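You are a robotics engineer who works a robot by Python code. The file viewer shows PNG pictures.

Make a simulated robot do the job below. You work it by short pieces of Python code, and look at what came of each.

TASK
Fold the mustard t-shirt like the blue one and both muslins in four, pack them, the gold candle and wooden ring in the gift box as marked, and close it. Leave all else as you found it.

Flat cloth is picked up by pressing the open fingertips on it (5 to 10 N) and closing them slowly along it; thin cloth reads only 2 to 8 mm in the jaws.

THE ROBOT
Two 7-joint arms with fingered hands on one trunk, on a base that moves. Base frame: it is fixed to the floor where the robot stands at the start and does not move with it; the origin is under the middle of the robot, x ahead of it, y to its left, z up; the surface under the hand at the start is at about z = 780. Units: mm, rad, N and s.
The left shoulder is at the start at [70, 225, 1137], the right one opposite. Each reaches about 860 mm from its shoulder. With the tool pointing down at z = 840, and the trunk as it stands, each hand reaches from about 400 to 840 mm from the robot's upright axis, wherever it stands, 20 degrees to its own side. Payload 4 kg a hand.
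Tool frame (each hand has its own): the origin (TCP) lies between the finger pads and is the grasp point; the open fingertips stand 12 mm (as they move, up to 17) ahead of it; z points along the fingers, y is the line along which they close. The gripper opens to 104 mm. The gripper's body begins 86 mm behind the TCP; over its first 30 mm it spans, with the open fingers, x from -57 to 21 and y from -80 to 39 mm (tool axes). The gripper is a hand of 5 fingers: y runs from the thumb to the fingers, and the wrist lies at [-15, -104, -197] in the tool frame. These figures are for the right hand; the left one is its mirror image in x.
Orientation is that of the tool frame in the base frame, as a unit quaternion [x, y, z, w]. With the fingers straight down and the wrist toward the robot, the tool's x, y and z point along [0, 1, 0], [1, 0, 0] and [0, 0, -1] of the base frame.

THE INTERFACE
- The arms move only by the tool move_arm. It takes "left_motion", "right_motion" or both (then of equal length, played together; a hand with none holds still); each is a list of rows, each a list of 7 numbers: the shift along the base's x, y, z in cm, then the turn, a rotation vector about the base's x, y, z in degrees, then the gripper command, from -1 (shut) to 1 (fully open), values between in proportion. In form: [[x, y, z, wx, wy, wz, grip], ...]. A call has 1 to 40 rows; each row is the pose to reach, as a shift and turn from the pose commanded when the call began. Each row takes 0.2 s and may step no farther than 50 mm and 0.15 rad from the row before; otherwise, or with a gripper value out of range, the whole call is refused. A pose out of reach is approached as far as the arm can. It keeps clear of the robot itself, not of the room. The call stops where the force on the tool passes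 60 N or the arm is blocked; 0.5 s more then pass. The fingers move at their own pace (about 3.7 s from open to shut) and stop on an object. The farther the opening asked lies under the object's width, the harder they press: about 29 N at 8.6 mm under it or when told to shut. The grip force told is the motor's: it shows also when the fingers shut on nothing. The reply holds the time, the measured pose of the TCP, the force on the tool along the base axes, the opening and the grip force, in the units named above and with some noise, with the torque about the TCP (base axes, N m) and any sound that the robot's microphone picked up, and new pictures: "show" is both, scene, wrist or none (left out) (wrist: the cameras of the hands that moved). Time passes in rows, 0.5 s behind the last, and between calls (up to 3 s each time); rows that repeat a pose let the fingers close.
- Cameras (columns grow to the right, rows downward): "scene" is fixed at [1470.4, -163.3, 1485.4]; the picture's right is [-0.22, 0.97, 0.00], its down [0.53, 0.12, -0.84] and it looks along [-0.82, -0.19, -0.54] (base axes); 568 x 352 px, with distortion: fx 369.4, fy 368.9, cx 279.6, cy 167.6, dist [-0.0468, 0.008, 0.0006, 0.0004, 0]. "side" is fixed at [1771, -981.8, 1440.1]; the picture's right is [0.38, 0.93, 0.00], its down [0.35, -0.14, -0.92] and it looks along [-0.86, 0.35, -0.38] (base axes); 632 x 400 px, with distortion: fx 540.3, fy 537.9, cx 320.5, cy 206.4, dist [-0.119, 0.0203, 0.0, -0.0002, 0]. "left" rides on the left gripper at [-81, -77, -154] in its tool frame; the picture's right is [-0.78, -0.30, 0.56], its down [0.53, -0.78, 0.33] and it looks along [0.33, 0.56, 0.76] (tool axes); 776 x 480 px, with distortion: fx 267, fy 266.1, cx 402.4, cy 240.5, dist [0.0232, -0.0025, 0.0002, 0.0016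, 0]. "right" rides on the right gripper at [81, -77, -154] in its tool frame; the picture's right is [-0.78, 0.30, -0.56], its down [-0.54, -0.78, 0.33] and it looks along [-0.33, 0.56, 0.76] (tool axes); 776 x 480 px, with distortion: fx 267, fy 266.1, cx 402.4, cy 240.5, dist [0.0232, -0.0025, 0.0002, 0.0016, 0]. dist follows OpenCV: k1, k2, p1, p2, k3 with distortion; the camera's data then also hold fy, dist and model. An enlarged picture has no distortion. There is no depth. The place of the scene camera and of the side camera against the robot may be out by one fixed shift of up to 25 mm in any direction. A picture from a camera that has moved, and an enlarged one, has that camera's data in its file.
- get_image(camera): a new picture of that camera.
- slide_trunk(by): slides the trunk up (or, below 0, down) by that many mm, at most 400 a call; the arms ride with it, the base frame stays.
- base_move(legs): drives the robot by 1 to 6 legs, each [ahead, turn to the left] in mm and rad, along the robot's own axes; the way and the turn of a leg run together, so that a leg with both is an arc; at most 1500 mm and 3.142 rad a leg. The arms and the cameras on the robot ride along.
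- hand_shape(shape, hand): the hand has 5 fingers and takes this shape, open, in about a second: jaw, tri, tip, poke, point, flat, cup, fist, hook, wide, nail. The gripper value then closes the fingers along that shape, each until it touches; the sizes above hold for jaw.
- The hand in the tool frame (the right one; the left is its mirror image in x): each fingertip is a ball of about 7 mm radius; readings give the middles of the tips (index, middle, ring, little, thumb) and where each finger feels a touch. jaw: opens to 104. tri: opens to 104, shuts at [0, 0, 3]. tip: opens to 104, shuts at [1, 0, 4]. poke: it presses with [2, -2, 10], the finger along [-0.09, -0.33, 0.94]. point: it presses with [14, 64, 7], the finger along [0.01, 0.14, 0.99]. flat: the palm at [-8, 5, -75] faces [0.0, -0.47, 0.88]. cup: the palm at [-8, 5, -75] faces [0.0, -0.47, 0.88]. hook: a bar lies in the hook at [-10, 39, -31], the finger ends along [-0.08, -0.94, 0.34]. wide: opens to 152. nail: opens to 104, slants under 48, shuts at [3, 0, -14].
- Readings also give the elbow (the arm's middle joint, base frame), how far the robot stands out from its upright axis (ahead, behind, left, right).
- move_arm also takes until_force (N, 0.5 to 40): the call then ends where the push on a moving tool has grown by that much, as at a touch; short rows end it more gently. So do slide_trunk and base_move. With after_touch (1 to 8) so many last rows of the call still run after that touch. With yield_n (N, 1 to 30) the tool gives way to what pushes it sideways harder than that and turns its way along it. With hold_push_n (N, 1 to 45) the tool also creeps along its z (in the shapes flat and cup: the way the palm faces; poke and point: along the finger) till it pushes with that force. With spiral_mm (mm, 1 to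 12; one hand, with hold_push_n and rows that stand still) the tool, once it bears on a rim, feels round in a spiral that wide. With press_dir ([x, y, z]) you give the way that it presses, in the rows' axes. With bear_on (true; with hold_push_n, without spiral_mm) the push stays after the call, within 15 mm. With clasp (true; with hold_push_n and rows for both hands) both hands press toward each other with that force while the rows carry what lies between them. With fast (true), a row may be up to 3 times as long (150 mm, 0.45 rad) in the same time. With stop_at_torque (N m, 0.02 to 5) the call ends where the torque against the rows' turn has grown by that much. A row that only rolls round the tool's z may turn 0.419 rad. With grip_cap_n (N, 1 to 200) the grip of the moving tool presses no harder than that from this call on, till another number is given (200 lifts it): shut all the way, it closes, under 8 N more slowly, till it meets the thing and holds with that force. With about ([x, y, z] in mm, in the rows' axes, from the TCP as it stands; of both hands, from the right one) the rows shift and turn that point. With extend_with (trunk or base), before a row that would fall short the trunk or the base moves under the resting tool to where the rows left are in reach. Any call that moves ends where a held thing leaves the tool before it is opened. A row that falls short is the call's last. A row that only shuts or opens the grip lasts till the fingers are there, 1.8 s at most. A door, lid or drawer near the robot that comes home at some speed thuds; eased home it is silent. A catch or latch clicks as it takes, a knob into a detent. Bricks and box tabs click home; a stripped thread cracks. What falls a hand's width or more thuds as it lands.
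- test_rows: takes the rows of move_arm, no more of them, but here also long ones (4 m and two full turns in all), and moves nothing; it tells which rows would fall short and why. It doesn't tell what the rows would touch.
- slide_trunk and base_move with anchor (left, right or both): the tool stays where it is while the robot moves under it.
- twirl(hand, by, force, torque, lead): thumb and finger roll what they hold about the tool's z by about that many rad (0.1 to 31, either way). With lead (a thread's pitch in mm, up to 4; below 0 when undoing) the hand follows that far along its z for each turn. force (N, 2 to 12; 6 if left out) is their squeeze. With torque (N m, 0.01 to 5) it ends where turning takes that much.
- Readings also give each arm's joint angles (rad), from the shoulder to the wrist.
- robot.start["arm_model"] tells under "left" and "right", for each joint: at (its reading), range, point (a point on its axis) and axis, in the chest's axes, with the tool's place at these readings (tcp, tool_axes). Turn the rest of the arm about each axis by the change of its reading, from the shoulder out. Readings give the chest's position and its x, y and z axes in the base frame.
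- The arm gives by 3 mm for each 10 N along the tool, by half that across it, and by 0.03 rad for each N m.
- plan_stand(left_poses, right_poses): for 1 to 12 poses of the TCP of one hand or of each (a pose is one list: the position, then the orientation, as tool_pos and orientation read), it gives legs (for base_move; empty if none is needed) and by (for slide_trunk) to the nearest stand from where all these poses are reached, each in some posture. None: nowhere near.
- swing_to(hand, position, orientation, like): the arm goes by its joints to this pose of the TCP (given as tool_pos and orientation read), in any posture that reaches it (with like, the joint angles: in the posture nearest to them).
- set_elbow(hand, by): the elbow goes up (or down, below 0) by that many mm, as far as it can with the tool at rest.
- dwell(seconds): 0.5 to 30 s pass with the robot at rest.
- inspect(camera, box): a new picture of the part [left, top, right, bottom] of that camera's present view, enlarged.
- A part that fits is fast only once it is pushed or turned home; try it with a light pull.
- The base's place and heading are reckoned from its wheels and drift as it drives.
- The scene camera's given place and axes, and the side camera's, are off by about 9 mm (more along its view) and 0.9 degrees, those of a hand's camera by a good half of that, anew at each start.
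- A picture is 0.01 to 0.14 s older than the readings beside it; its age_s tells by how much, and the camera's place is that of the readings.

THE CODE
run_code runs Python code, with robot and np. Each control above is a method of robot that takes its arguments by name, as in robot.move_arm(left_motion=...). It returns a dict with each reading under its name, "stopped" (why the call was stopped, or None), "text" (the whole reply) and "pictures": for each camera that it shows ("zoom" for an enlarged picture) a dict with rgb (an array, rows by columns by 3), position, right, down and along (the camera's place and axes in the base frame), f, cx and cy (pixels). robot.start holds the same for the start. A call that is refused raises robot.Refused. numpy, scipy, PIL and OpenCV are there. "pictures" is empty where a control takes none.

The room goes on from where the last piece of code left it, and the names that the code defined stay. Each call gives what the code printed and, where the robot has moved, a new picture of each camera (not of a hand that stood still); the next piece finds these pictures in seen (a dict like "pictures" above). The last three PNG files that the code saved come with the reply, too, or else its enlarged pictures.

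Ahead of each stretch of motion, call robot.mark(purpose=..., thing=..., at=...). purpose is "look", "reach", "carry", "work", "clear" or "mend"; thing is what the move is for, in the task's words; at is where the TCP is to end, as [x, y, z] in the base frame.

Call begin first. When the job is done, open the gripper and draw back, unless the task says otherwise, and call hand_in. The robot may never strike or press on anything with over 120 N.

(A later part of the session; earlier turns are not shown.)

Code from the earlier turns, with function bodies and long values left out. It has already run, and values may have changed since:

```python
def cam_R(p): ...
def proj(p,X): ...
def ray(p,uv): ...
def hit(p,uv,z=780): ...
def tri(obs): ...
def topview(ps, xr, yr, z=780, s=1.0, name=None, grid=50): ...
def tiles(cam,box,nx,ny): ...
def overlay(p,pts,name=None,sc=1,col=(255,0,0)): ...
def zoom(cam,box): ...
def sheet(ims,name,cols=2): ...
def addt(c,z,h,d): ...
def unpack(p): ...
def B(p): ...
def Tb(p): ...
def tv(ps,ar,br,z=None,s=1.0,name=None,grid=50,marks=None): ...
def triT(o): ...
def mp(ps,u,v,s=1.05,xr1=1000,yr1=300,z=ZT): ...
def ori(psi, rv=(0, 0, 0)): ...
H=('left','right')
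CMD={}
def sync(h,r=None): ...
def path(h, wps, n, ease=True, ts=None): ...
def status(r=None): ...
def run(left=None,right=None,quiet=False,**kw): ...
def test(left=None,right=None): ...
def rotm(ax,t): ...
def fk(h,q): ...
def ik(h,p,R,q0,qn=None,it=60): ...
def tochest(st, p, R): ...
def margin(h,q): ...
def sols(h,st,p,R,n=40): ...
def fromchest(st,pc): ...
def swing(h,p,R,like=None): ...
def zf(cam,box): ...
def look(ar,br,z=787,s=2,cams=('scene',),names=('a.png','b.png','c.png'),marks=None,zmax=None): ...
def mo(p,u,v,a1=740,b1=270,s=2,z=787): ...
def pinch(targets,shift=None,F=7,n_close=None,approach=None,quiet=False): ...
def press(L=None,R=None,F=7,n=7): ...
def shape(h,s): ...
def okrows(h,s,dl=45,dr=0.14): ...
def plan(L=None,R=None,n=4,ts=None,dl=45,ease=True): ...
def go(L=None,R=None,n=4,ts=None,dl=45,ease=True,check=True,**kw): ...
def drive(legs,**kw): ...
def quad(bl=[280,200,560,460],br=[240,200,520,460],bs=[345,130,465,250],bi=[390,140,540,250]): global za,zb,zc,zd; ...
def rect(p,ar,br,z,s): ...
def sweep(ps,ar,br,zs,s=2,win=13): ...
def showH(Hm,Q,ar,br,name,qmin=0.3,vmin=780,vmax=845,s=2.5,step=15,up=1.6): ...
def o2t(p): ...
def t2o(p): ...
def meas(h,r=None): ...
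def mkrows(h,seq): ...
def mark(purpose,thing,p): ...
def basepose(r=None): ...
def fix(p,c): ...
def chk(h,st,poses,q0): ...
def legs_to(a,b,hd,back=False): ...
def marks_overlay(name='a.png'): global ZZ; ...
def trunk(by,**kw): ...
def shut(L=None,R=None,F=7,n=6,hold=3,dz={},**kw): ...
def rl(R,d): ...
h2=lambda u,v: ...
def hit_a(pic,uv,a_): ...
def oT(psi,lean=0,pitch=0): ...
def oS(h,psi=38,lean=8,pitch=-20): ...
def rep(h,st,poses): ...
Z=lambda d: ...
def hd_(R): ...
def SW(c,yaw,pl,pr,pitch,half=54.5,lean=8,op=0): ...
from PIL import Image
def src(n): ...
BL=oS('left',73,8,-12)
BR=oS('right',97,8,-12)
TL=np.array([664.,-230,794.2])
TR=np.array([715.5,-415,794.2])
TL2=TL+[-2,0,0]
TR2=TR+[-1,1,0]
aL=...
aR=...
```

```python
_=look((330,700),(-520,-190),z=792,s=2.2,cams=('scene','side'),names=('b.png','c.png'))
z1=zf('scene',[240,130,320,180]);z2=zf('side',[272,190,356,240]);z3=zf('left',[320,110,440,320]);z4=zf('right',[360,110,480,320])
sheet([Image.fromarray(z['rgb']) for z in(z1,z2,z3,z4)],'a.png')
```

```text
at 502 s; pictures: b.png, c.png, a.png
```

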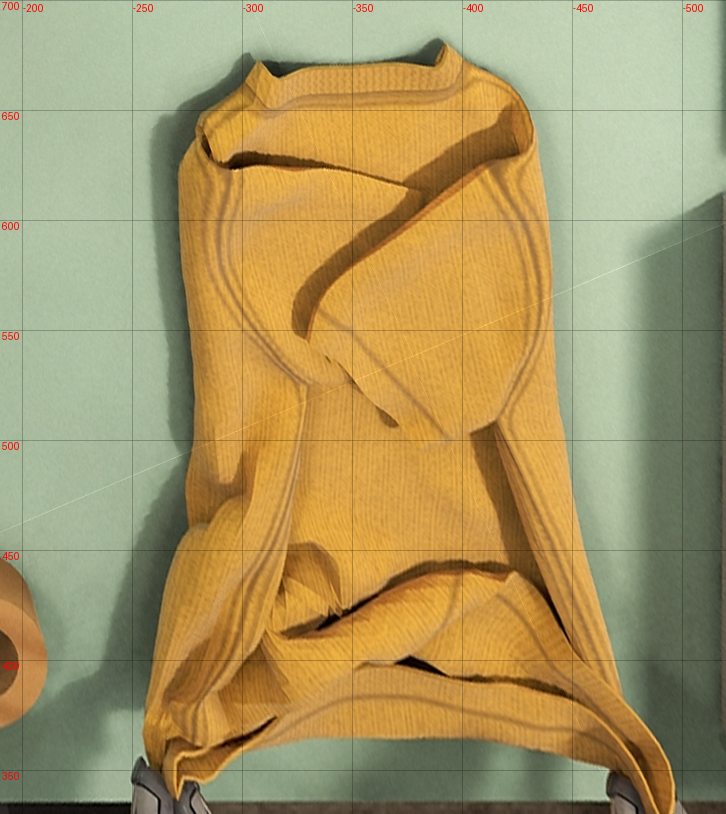

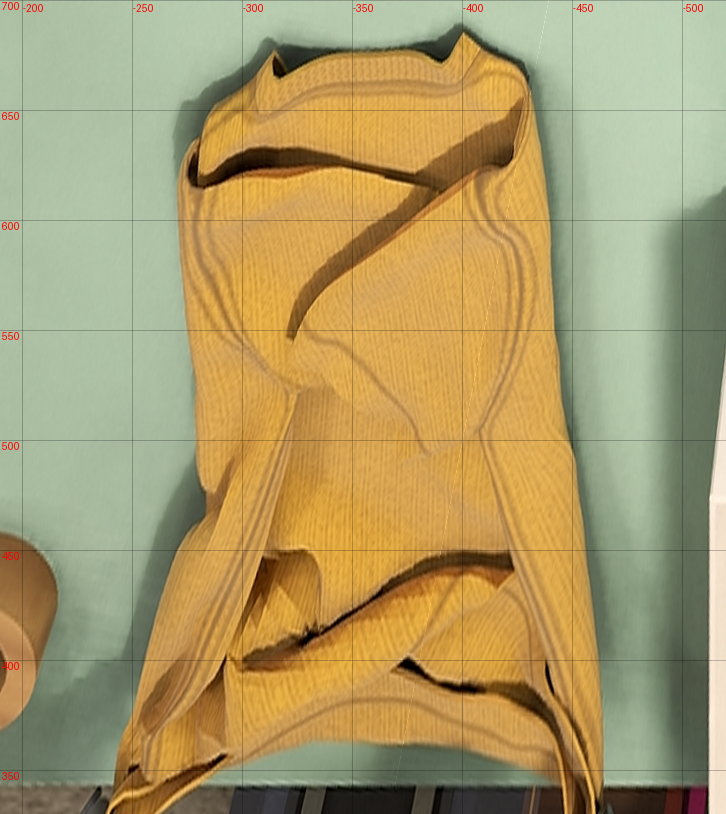

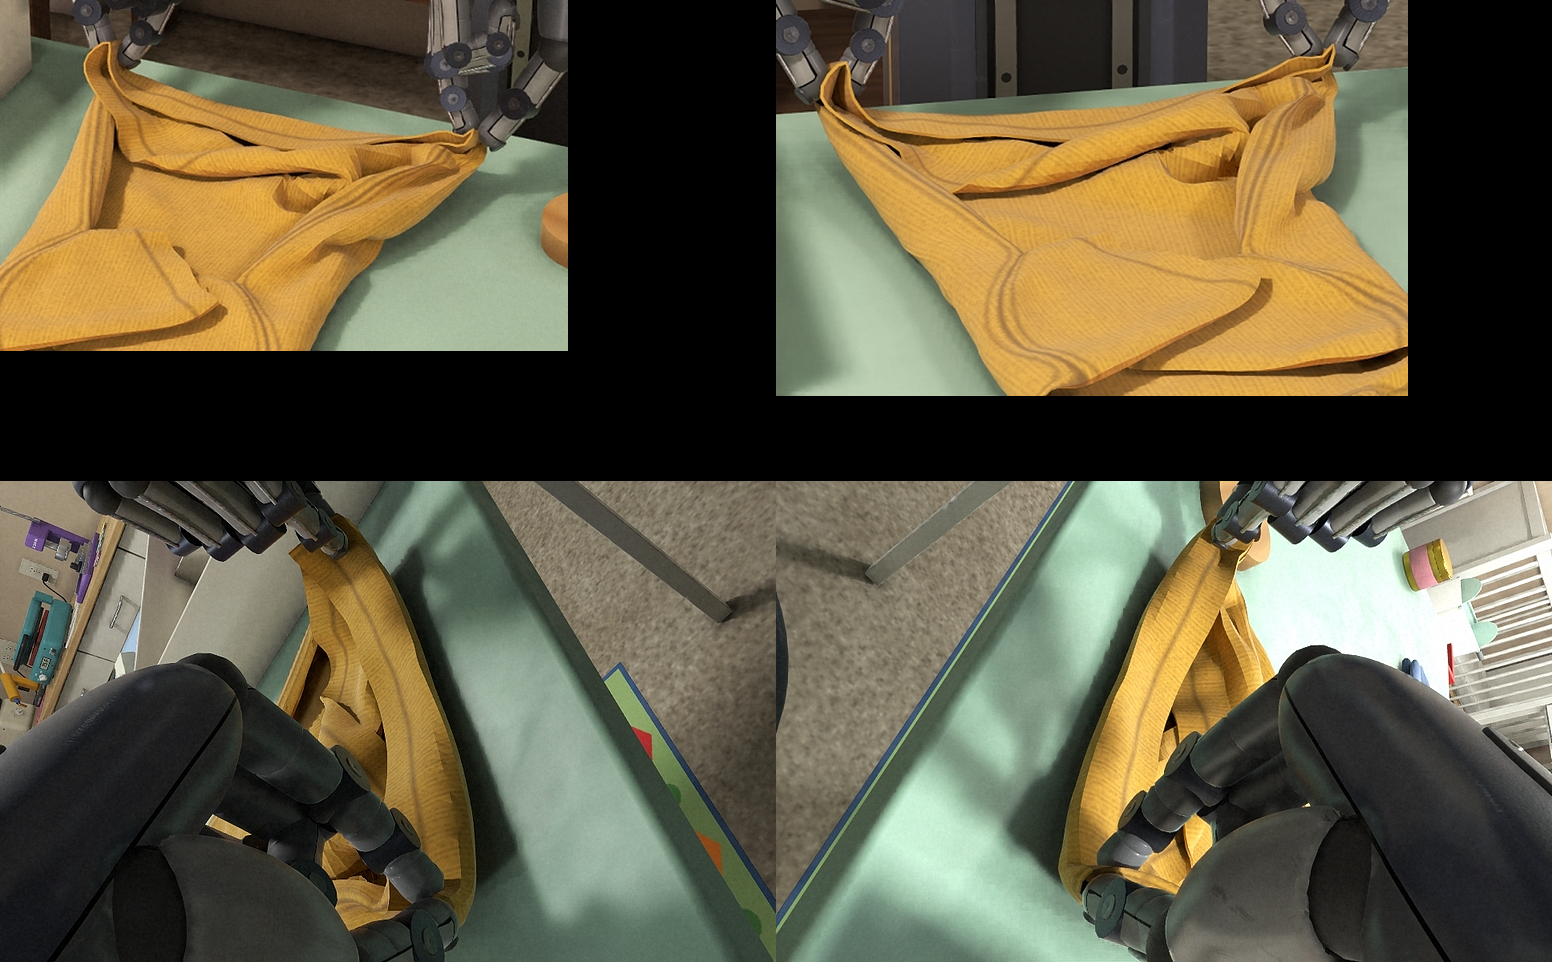

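```python
for ln in (-35,-50,-65):
    aL=[((376,-259,822),oS('left',90,(ln-16)/2,-5),0),((374,-259,815),oS('left',90,ln,-5),0)]
    aR=[((376,-468,824),oS('right',90,(ln-16)/2,-2),0),((374,-468,816),oS('right',90,ln,-2),0)]
    a=plan(aL,aR,n=6);print(ln);t=test(**a)
```

```text
-35
every row is in reach
left fingertips at the last pose, as now bent (base frame): [[323.0, -325.0, 813.0], [300.0, -307.0, 869.0], [310.0, -306.0, 883.0], [317.0, -304.0, 894.0], [326.0, -310.0, 814.0]]
right fingertips at the last pose, as now bent (base frame): [[291.0, -516.0, 813.0], [264.0, -523.0, 869.0], [273.0, -527.0, 884.0], [279.0, -530.0, 896.0], [289.0, -530.0, 814.0]]
-50
every row is in reach
left fingertips at the last pose, as now bent (base frame): [[324.0, -325.0, 813.0], [287.0, -306.0, 860.0], [293.0, -304.0, 876.0], [297.0, -301.0, 889.0], [326.0, -311.0, 814.0]]
right fingertips at the last pose, as now bent (base frame): [[293.0, -516.0, 813.0], [252.0, -521.0, 861.0], [256.0, -524.0, 877.0], [259.0, -526.0, 890.0], [290.0, -530.0, 814.0]]
-65
every row is in reach
left fingertips at the last pose, as now bent (base frame): [[325.0, -326.0, 814.0], [277.0, -305.0, 848.0], [279.0, -302.0, 865.0], [279.0, -299.0, 878.0], [327.0, -311.0, 814.0]]
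right fingertips at the last pose, as now bent (base frame): [[294.0, -516.0, 813.0], [242.0, -519.0, 849.0], [242.0, -522.0, 866.0], [241.0, -523.0, 880.0], [291.0, -530.0, 814.0]]
at 505 s; pictures: scene, side
```

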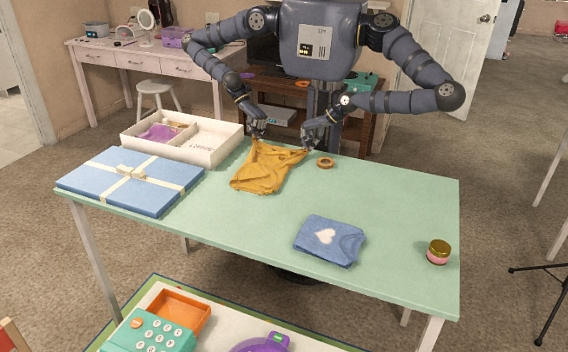

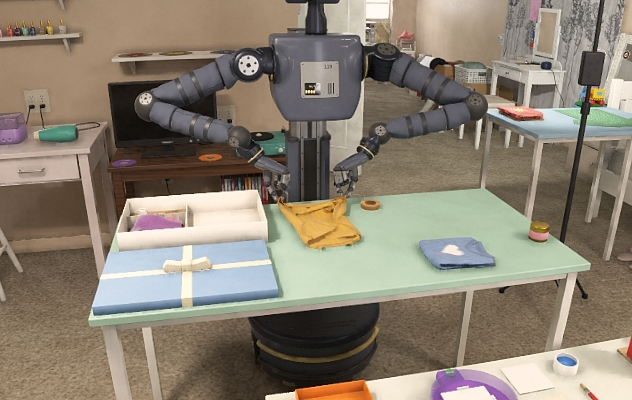

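```python
mark('mend','mustard t-shirt',(372,-468,818))
aL=[((376,-259,826),oS('left',90,-45,-5),0),((372,-258,819),oS('left',90,-75,-5),0)]
aR=[((376,-468,828),oS('right',90,-45,-2),0),((372,-469,820),oS('right',90,-75,-2),0)]
r=go(aL,aR,n=10)
quad([250,120,650,420],[130,120,530,420],[240,125,320,185],[265,185,365,245])
```

```text
t 507.7 stopped: None
left [ 371.8 -258.3  819.7] y [-0.   -1.    0.08] z [ 0.97 -0.02 -0.26] F [ 2.6  3.7 -1.4] open 6.4 grip 8.6 err [-0.2 -0.3  0.7] elb [270. 135. 971.]
right [ 371.6 -469.3  820.6] y [-0.    1.    0.04] z [ 0.97  0.01 -0.25] F [-0.3  0.9  1.6] open 6.2 grip 20.0 err [-0.4 -0.3  0.6] elb [ -76. -666. 1024.]
at 508 s; pictures: scene, right, left, side, a.png
```

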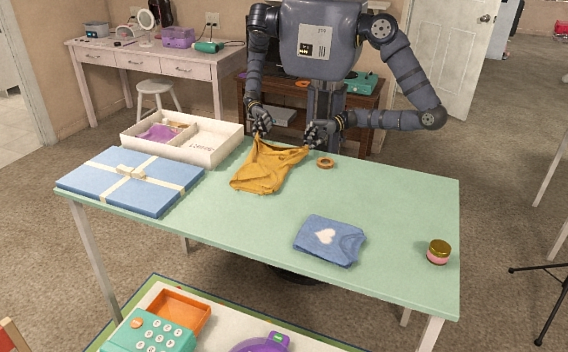

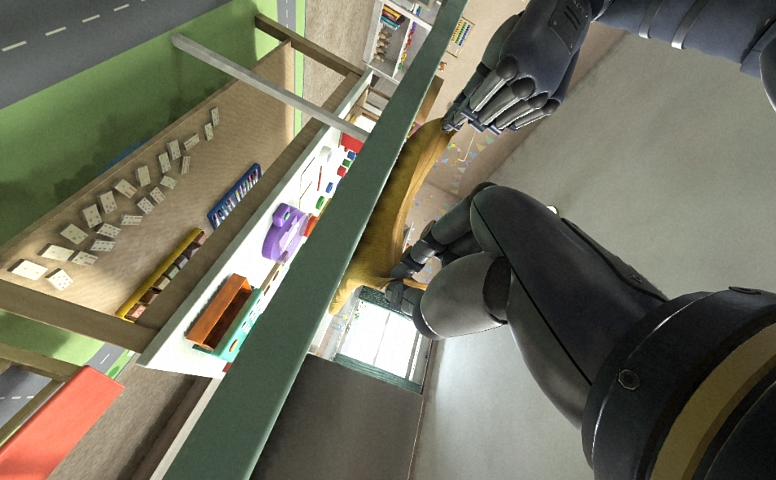

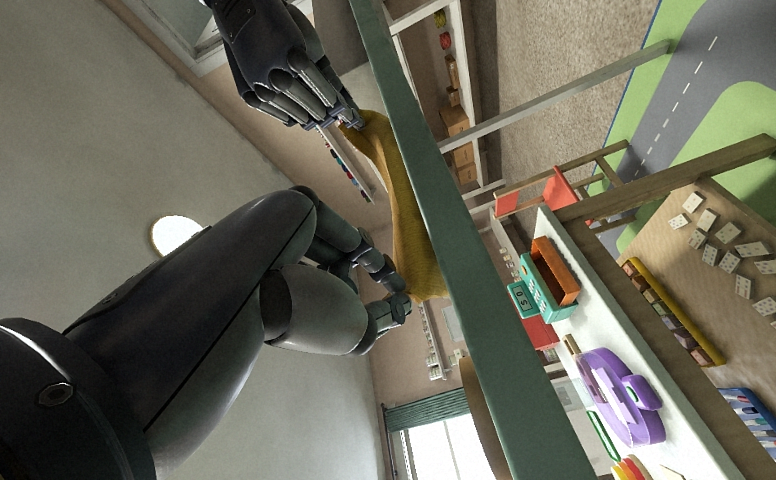

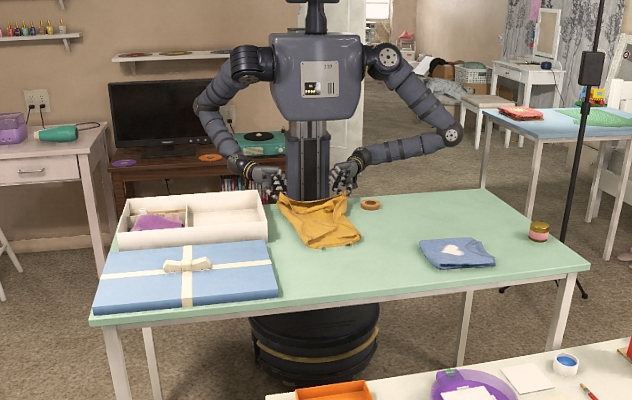

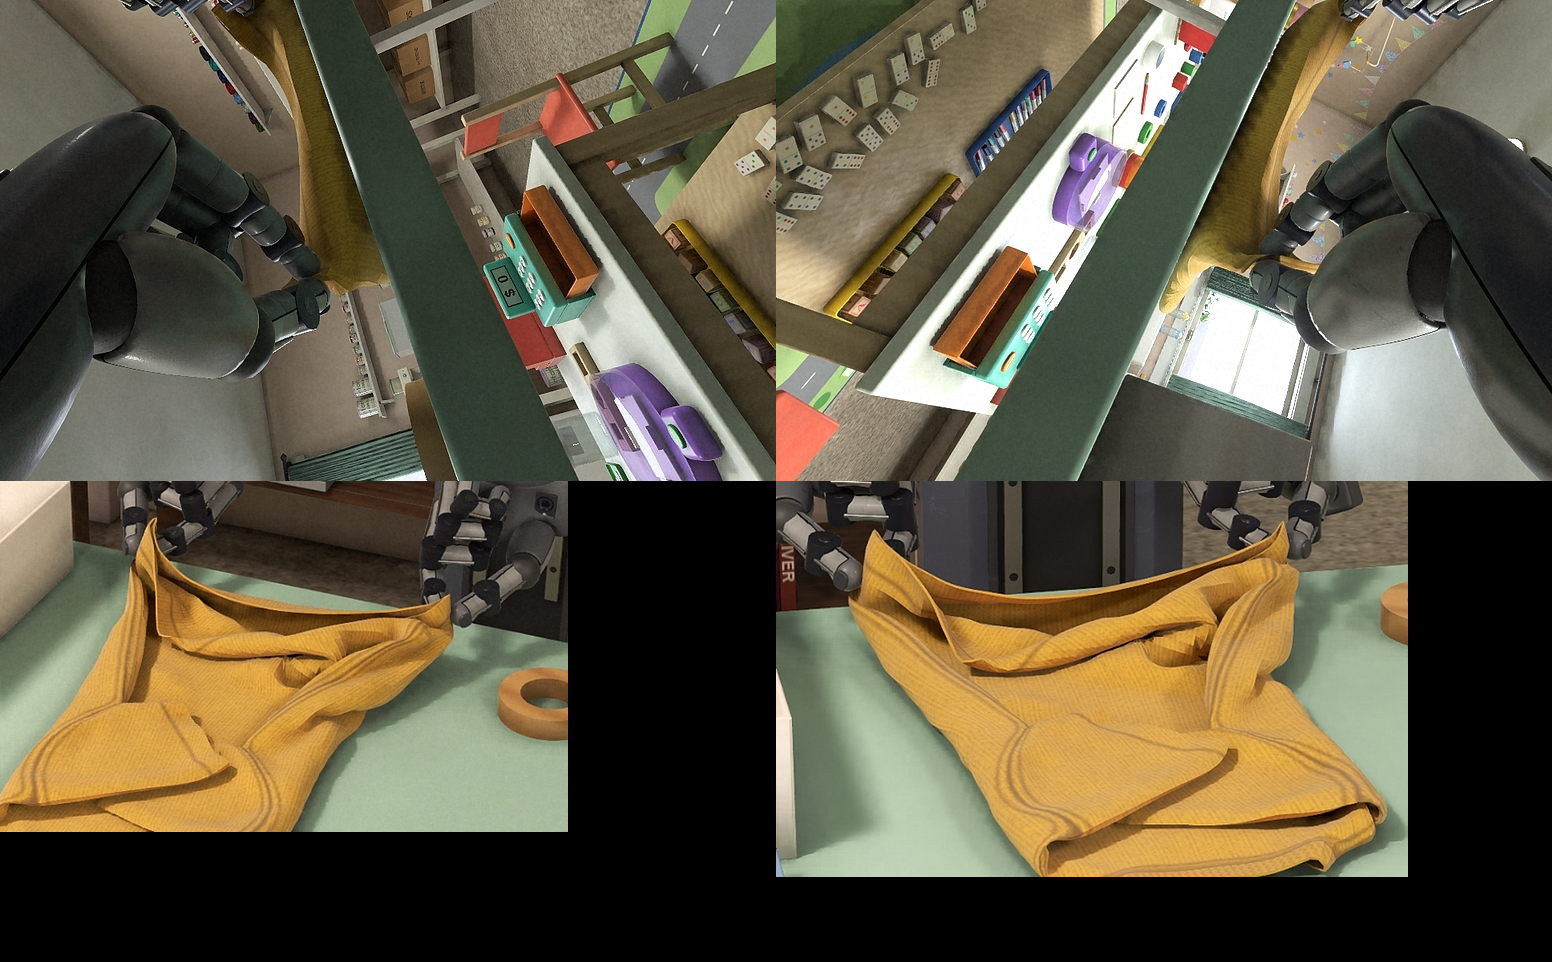

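```python
mark('mend','mustard t-shirt',(365,-460,885))
aL=[((358,-256,811),oS('left',90,-75,-5),8),((340,-254,806),oS('left',90,-72,-5),24),((318,-254,812),oS('left',90,-66,-5),34),((322,-256,850),oS('left',90,-40,-5),38),((368,-258,885),oS('left',88,-8,-8),40)]
aR=[((358,-470,812),oS('right',90,-75,-2),8),((340,-470,807),oS('right',90,-72,-2),24),((318,-469,813),oS('right',90,-66,-2),34),((322,-464,852),oS('right',90,-40,-3),38),((368,-458,888),oS('right',88,-8,-6),40)]
r=go(aL,aR,n=19,ts=[2.5,5.5,8,13,19])
quad([250,120,650,420],[130,120,530,420],[240,125,320,185],[265,185,365,245])
_=look((300,700),(-520,-190),z=790,s=2.2,cams=('scene',),names=('b.png',))
```

```text
left hand would fall short: row 12, 13, 14, 15, 16, 17, 18, 19 (row 12: joint 4 at its end (1 is at the shoulder); short by 10.0 mm and 0.105 rad; the last pose is in reach with the trunk moved by 50.0 mm; with extend_with the robot looks for a place from which the rows are in reach)
right hand would fall short: row 11, 12, 13, 14, 15, 16, 17, 18, 19 (row 11: joint 1, 4 at its end (1 is at the shoulder); short by 3.0 mm and 0.017 rad; the last pose is in reach with the trunk moved by 50.0 mm; with extend_with the robot looks for a place from which the rows are in reach)
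left fingertips at the last pose, as now bent (base frame): [[317.0, -322.0, 883.0], [321.0, -306.0, 945.0], [336.0, -305.0, 952.0], [348.0, -304.0, 960.0], [320.0, -309.0, 882.0]]
right fingertips at the last pose, as now bent (base frame): [[286.0, -504.0, 886.0], [285.0, -521.0, 947.0], [299.0, -527.0, 956.0], [310.0, -531.0, 963.0], [284.0, -519.0, 887.0]]
Traceback (most recent call last):
  File "code195", line 4, in <module>
    r=go(aL,aR,n=19,ts=[2.5,5.5,8,13,19])
  File "code42", line 18, in go
    if 'every row is in reach' not in t['text']: print(t['text']); raise RuntimeError('reach')
                                                                   ^^^^^^^^^^^^^^^^^^^^^^^^^^^
RuntimeError: reach
at 508 s; pictures: scene, side
```

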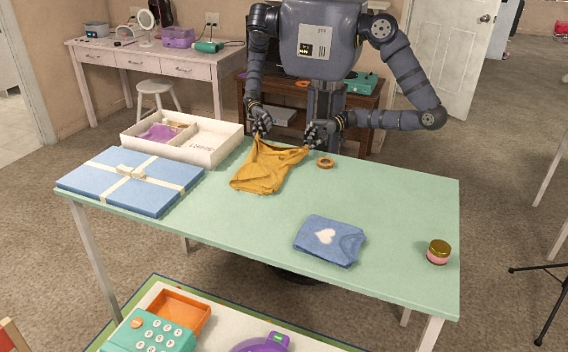

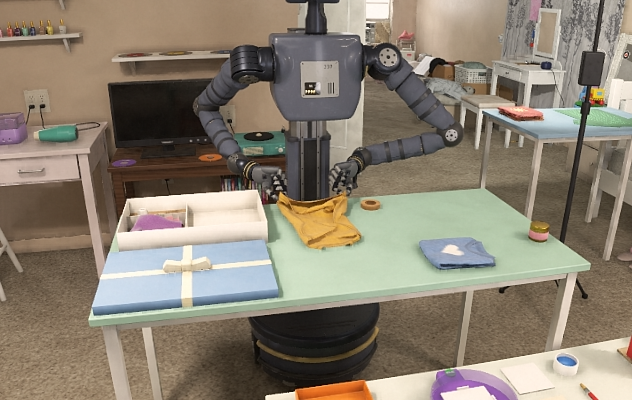

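```python
mark('mend','mustard t-shirt',(340,-460,880))
r=go(aL[:2]+[((330,-254,808),oS('left',90,-70,-5),34)],aR[:2]+[((330,-469,809),oS('right',90,-70,-2),34)],n=8,ts=[2.5,5.5,8],quiet=True)
r=drive([[-80,0]])
aL=[((285,-256,850),oS('left',90,-42,-5),38),((345,-258,880),oS('left',88,-4,-8),40)]
aR=[((285,-464,852),oS('right',90,-42,-3),38),((345,-456,884),oS('right',88,-4,-6),40)]
r=go(aL,aR,n=11)
quad([250,120,650,420],[130,120,530,420],[240,125,320,185],[265,185,365,245])
_=look((300,700),(-520,-190),z=790,s=2.2,cams=('scene',),names=('b.png',))
```

```text
t 511.3 stopped: None
left [ 252.  -254.   808.7] y [ 0.   -1.    0.08] z [ 0.94 -0.03 -0.34] F [ 3.   1.4 -1.6] open 32.3 grip 0.0 err [0. 0. 0.] elb [175. 137. 965.]
right [ 251.8 -468.8  809. ] y [0.   1.   0.04] z [ 0.94  0.01 -0.34] F [0.4 1.  1.3] open 30.1 grip 0.2 err [0. 0. 0.] elb [-177. -662. 1054.]
base [ 1.9400e+01 -3.0410e+02 -7.0000e-01  1.2008e+03]
left hand would fall short: row 5, 6, 7, 8, 9, 10, 11 (row 5: joint 4 at its end (1 is at the shoulder); short by 13.0 mm and 0.122 rad; another posture of the arm reaches the last pose; with extend_with the robot looks for a place from which the rows are in reach)
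right hand would fall short: row 4, 5, 6, 7, 8, 9, 10, 11 (row 4: joint 4 at its end (1 is at the shoulder); short by 5.0 mm and 0.052 rad; another posture of the arm reaches the last pose; with extend_with the robot looks for a place from which the rows are in reach)
left fingertips at the last pose, as now bent (base frame): [[292.0, -336.0, 880.0], [302.0, -303.0, 928.0], [318.0, -300.0, 935.0], [328.0, -299.0, 943.0], [298.0, -288.0, 874.0]]
right fingertips at the last pose, as now bent (base frame): [[267.0, -483.0, 883.0], [265.0, -516.0, 932.0], [280.0, -524.0, 941.0], [290.0, -527.0, 948.0], [258.0, -530.0, 879.0]]
Traceback (most recent call last):
  File "code196", line 6, in <module>
    r=go(aL,aR,n=11)
  File "code42", line 18, in go
    if 'every row is in reach' not in t['text']: print(t['text']); raise RuntimeError('reach')
                                                                   ^^^^^^^^^^^^^^^^^^^^^^^^^^^
RuntimeError: reach
at 511 s; pictures: scene, right, left, side
```

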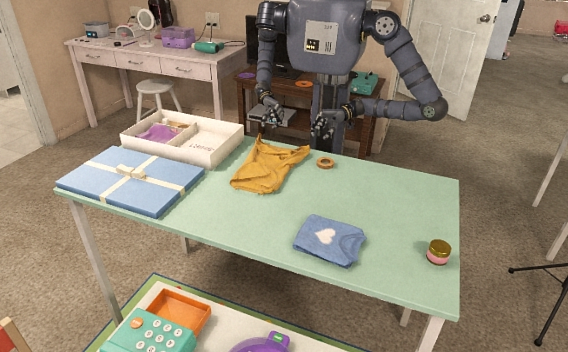

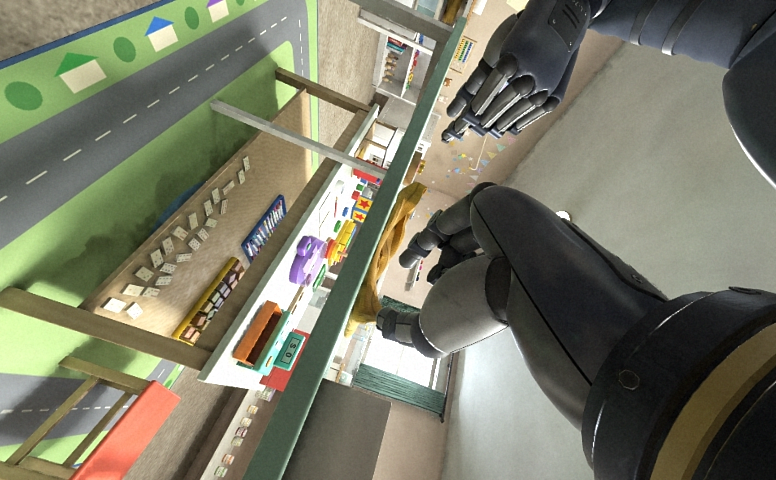

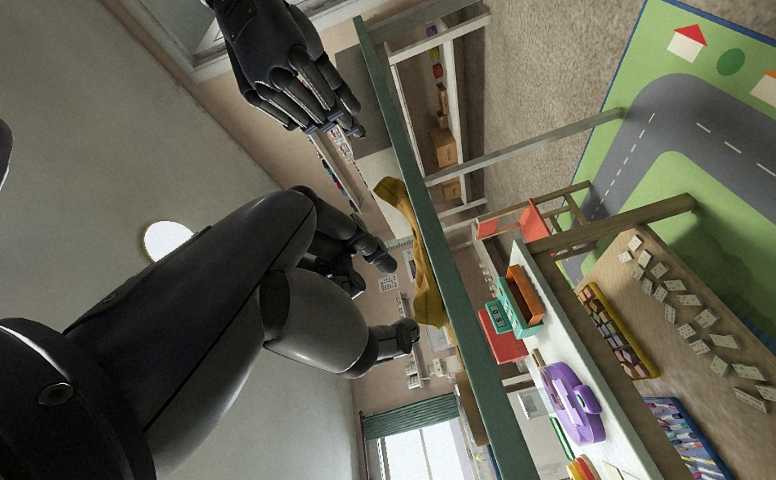

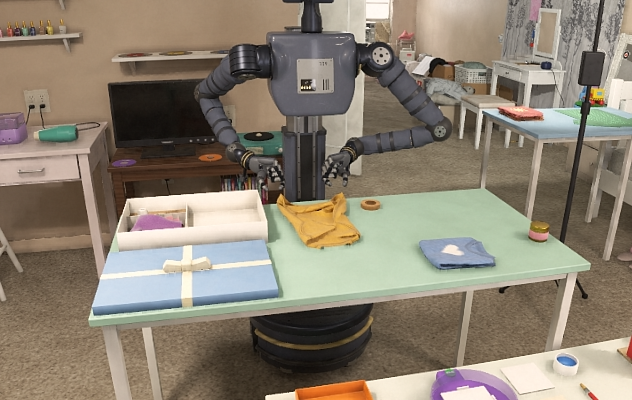

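```python
_=look((300,700),(-520,-190),z=790,s=2.2,cams=('scene','side'),names=('b.png','c.png'))
z1=zf('scene',[240,130,320,180]);z2=zf('side',[272,188,356,238]);z3=zf('left',[340,160,480,340]);z4=zf('right',[320,160,460,340])
sheet([Image.fromarray(z['rgb']) for z in(z1,z2,z3,z4)],'a.png')
```

```text
at 511 s; pictures: b.png, c.png, a.png
```

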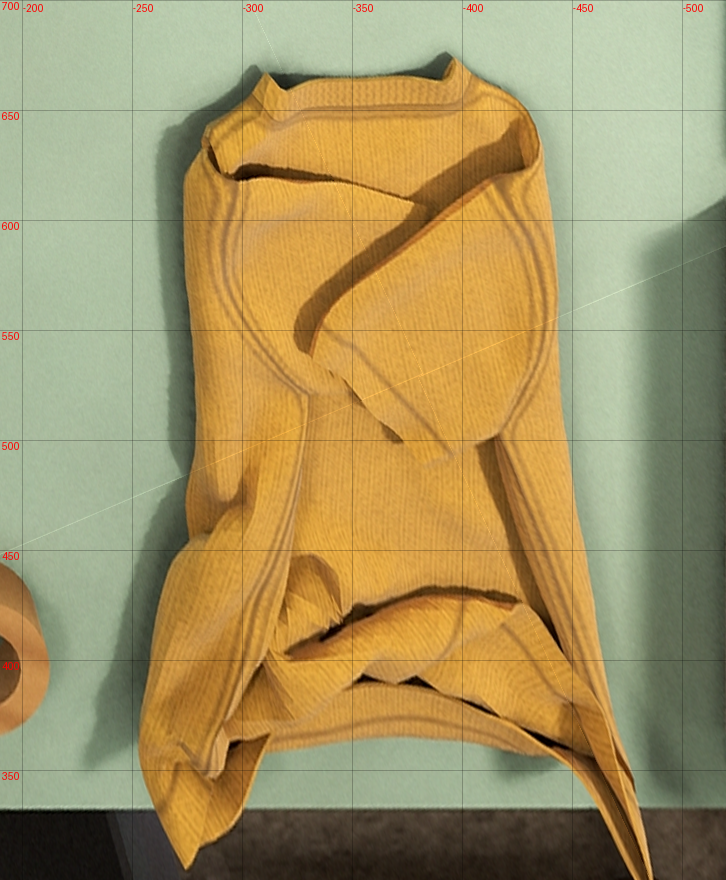

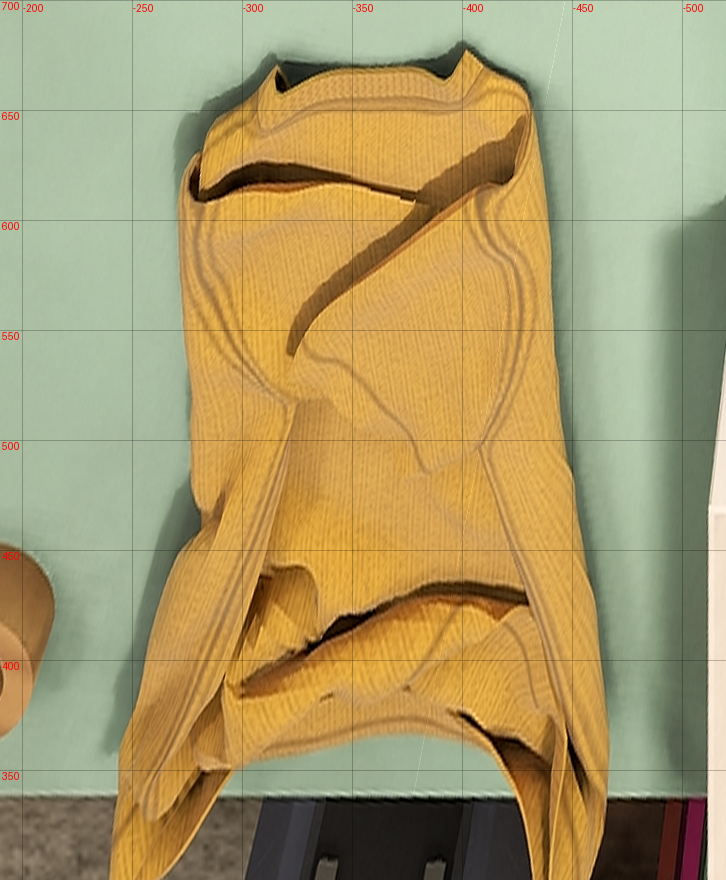

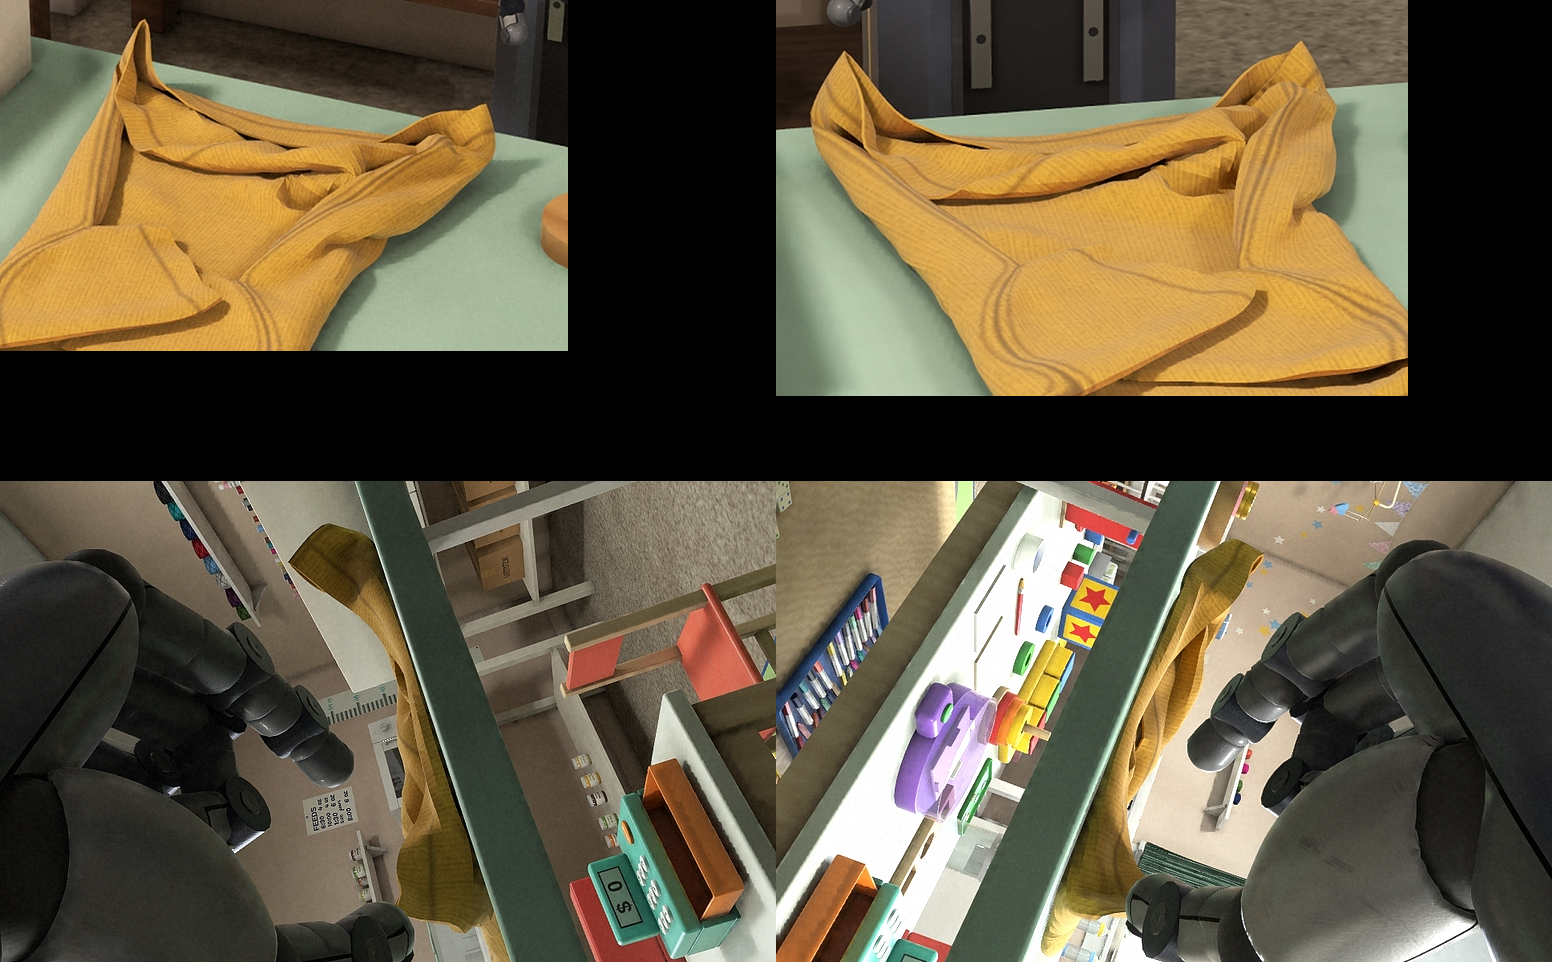

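```python
aL=[((305,-256,845),oS('left',90,-62,-5),28),((385,-268,868),oS('left',90,-38,-6),16),((500,-310,868),oS('left',88,-8,-8),0),((585,-348,840),oS('left',88,4,-8),0),((590,-352,815),oS('left',88,4,-8),0)]
aR=[((305,-455,847),oS('right',90,-62,-2),40),((375,-425,868),oS('right',90,-38,-2),50),((435,-390,862),oS('right',90,-12,0),56),((462,-374,835),oS('right',90,-4,0),56),((462,-373,812),oS('right',90,-4,0),56)]
a=plan(aL,aR,n=20);t=test(**a)
if 'every row is in reach' in t['text']:
    mark('mend','mustard t-shirt',(462,-373,812))
    r=run(**a)
    quad([250,120,650,420],[130,120,530,420],[230,125,320,195],[265,185,375,255])
```

```text
right hand would fall short: row 7, 8 (row 7: joint 4 at its end (1 is at the shoulder); short by 7.0 mm and 0.035 rad; another posture of the arm reaches the last pose; with extend_with the robot looks for a place from which the rows are in reach)
left fingertips at the last pose, as now bent (base frame): [[517.0, -469.0, 815.0], [534.0, -437.0, 862.0], [551.0, -435.0, 867.0], [563.0, -434.0, 873.0], [524.0, -421.0, 809.0]]
right fingertips at the last pose, as now bent (base frame): [[396.0, -421.0, 809.0], [395.0, -449.0, 860.0], [411.0, -455.0, 870.0], [421.0, -458.0, 877.0], [388.0, -468.0, 810.0]]
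at 511 s; pictures: scene, side
```

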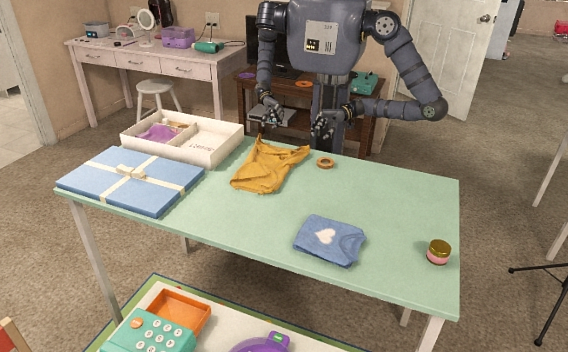

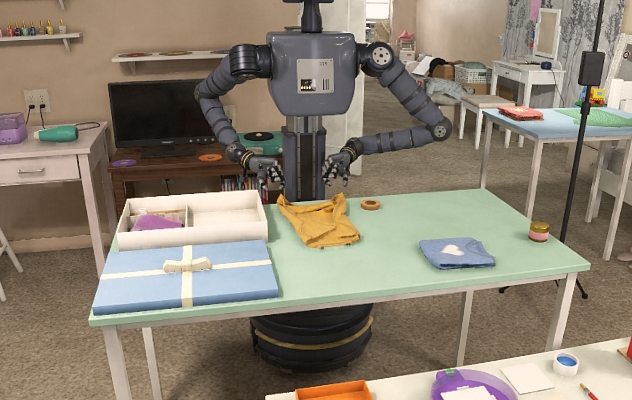

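```python
aR=[((310,-450,844),oS('right',90,-64,-2),40),((390,-415,855),oS('right',90,-42,-2),50),((442,-385,850),oS('right',90,-14,0),56),((462,-374,832),oS('right',90,-4,0),56),((462,-373,812),oS('right',90,-4,0),56)]
a=plan(aL,aR,n=20);t=test(**a)
if 'every row is in reach' in t['text']:
    mark('mend','mustard t-shirt',(462,-373,812))
    r=run(**a)
    quad([250,120,650,420],[130,120,530,420],[230,125,320,195],[265,185,375,255])
```

```text
every row is in reach
left fingertips at the last pose, as now bent (base frame): [[517.0, -469.0, 815.0], [534.0, -437.0, 862.0], [551.0, -435.0, 867.0], [563.0, -434.0, 873.0], [524.0, -421.0, 809.0]]
right fingertips at the last pose, as now bent (base frame): [[396.0, -421.0, 809.0], [395.0, -449.0, 860.0], [411.0, -455.0, 870.0], [421.0, -458.0, 877.0], [388.0, -468.0, 810.0]]
t 516.2 stopped: None
left [ 587.9 -351.9  815.1] y [ 0.04 -0.99  0.14] z [-0.06 -0.14 -0.99] F [ 0.6 -0.1  0. ] open 0.0 grip 3.1 err [-2.1  0.1  0.1] elb [ 404.  -18. 1106.]
right [ 460.2 -372.7  812.3] y [-0.  1.  0.] z [ 0.07  0.   -1.  ] F [-1.1  0.7  1. ] open 55.8 grip 0.0 err [-1.8  0.3  0.3] elb [ 272. -724. 1005.]
at 516 s; pictures: scene, right, left, side, a.png
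```

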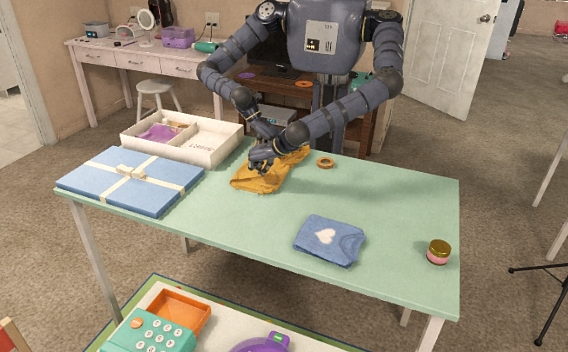

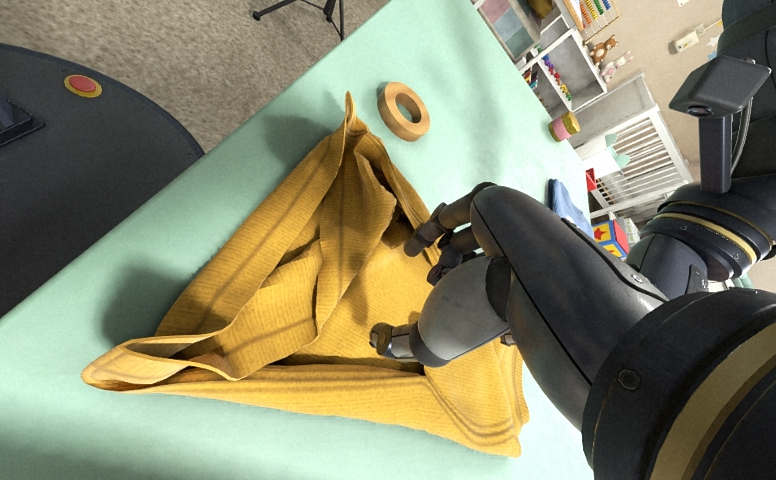

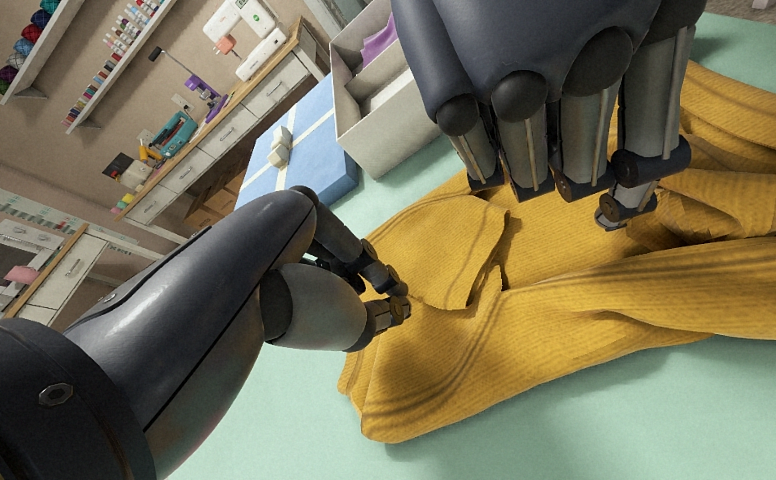

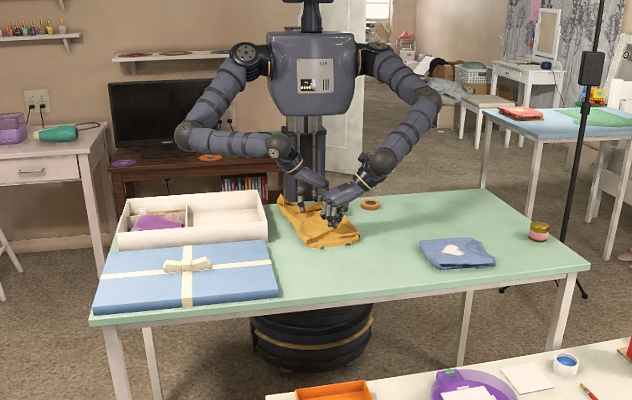

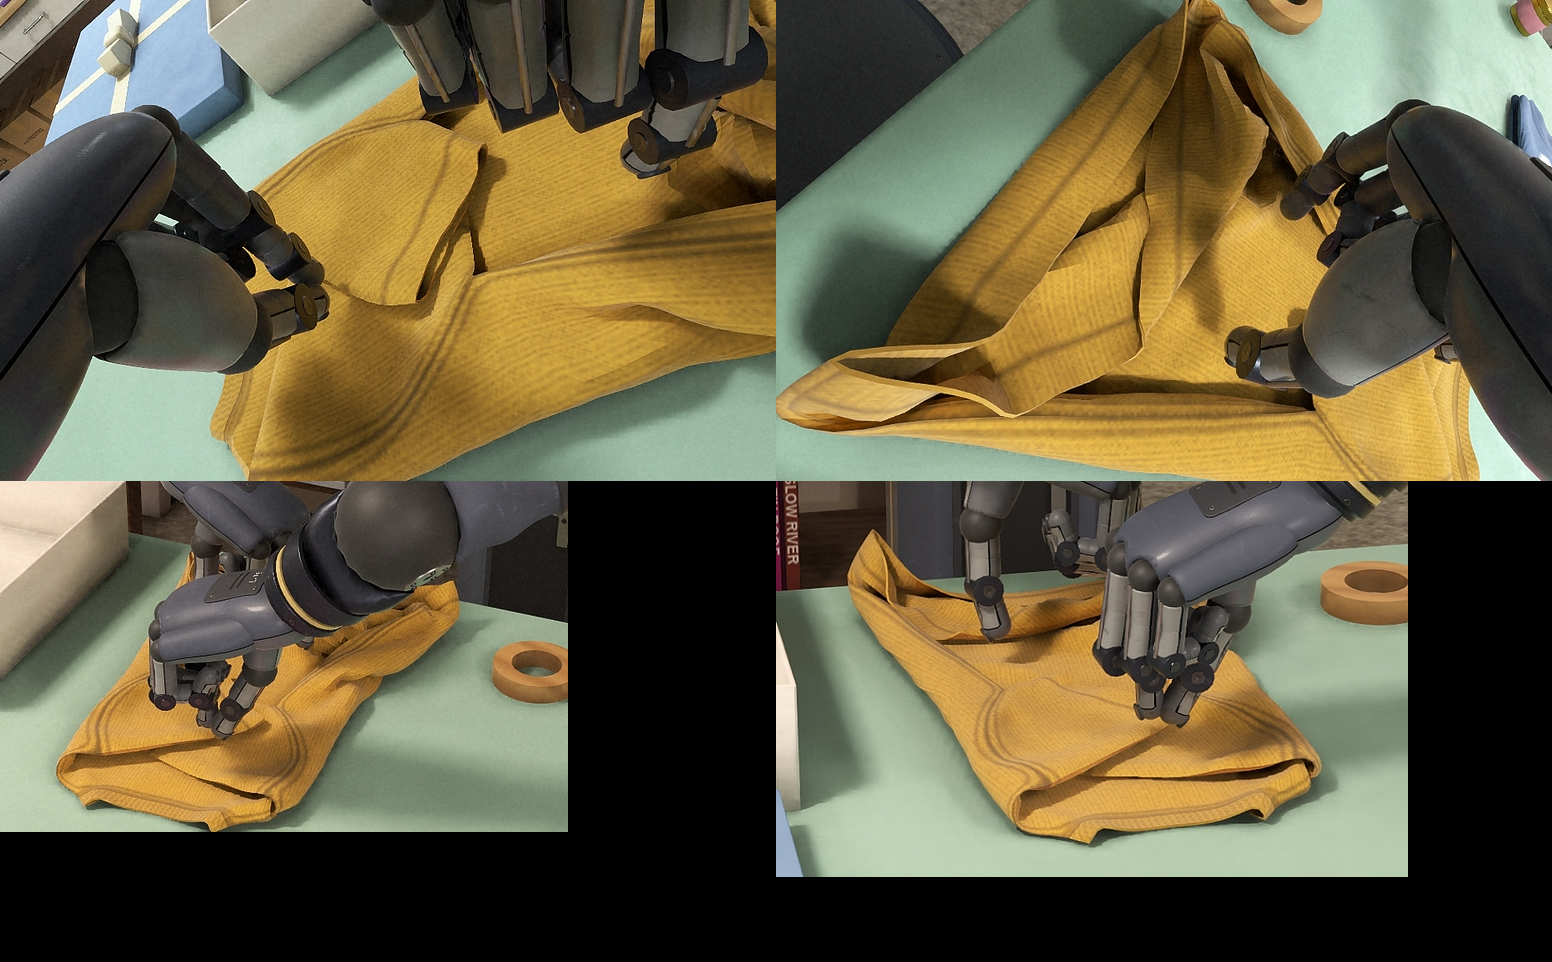

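```python
mark('mend','mustard t-shirt',(305,-373,798))
r=go([((603,-350,799),)],[((460,-373,798),)],n=3,quiet=True)
r=press(L=True,F=6,n=5);status()
r=go(None,[((400,-373,797.5),),((350,-373,797.5),),((303,-373,798),)],n=14)
quad([250,120,750,420],[60,60,530,420],[230,125,320,195],[265,185,375,255])
```

```text
t 519.0 stopped: None
left [ 600.7 -351.4  790.6] y [ 0.04 -0.99  0.14] z [-0.06 -0.14 -0.99] F [-0.1  1.8  5.2] open 0.0 grip 19.8 err [-2.3 -1.4  0. ] elb [ 400.  -39. 1086.]
right [ 457.7 -372.9  798.8] y [-0.  1.  0.] z [ 0.07  0.   -1.  ] F [ 1.3  1.1 -0.2] open 55.8 grip 0.0 err [-2.3  0.1  0.8] elb [ 268. -722. 1000.]
t 522.1 stopped: None
left [ 600.6 -351.4  790.7] y [ 0.04 -0.99  0.14] z [-0.06 -0.14 -0.99] F [-0.1  1.5  4.7] open 0.0 grip 19.9 err [-2.4 -1.4  0.1] elb [ 400.  -39. 1086.]
right [ 300.8 -373.2  798.8] y [-0.  1.  0.] z [ 0.07  0.   -1.  ] F [3.7 1.9 1.9] open 56.0 grip 0.0 err [-2.2 -0.2  0.8] elb [ 191. -768.  995.]
at 522 s; pictures: scene, right, left, side, a.png
```

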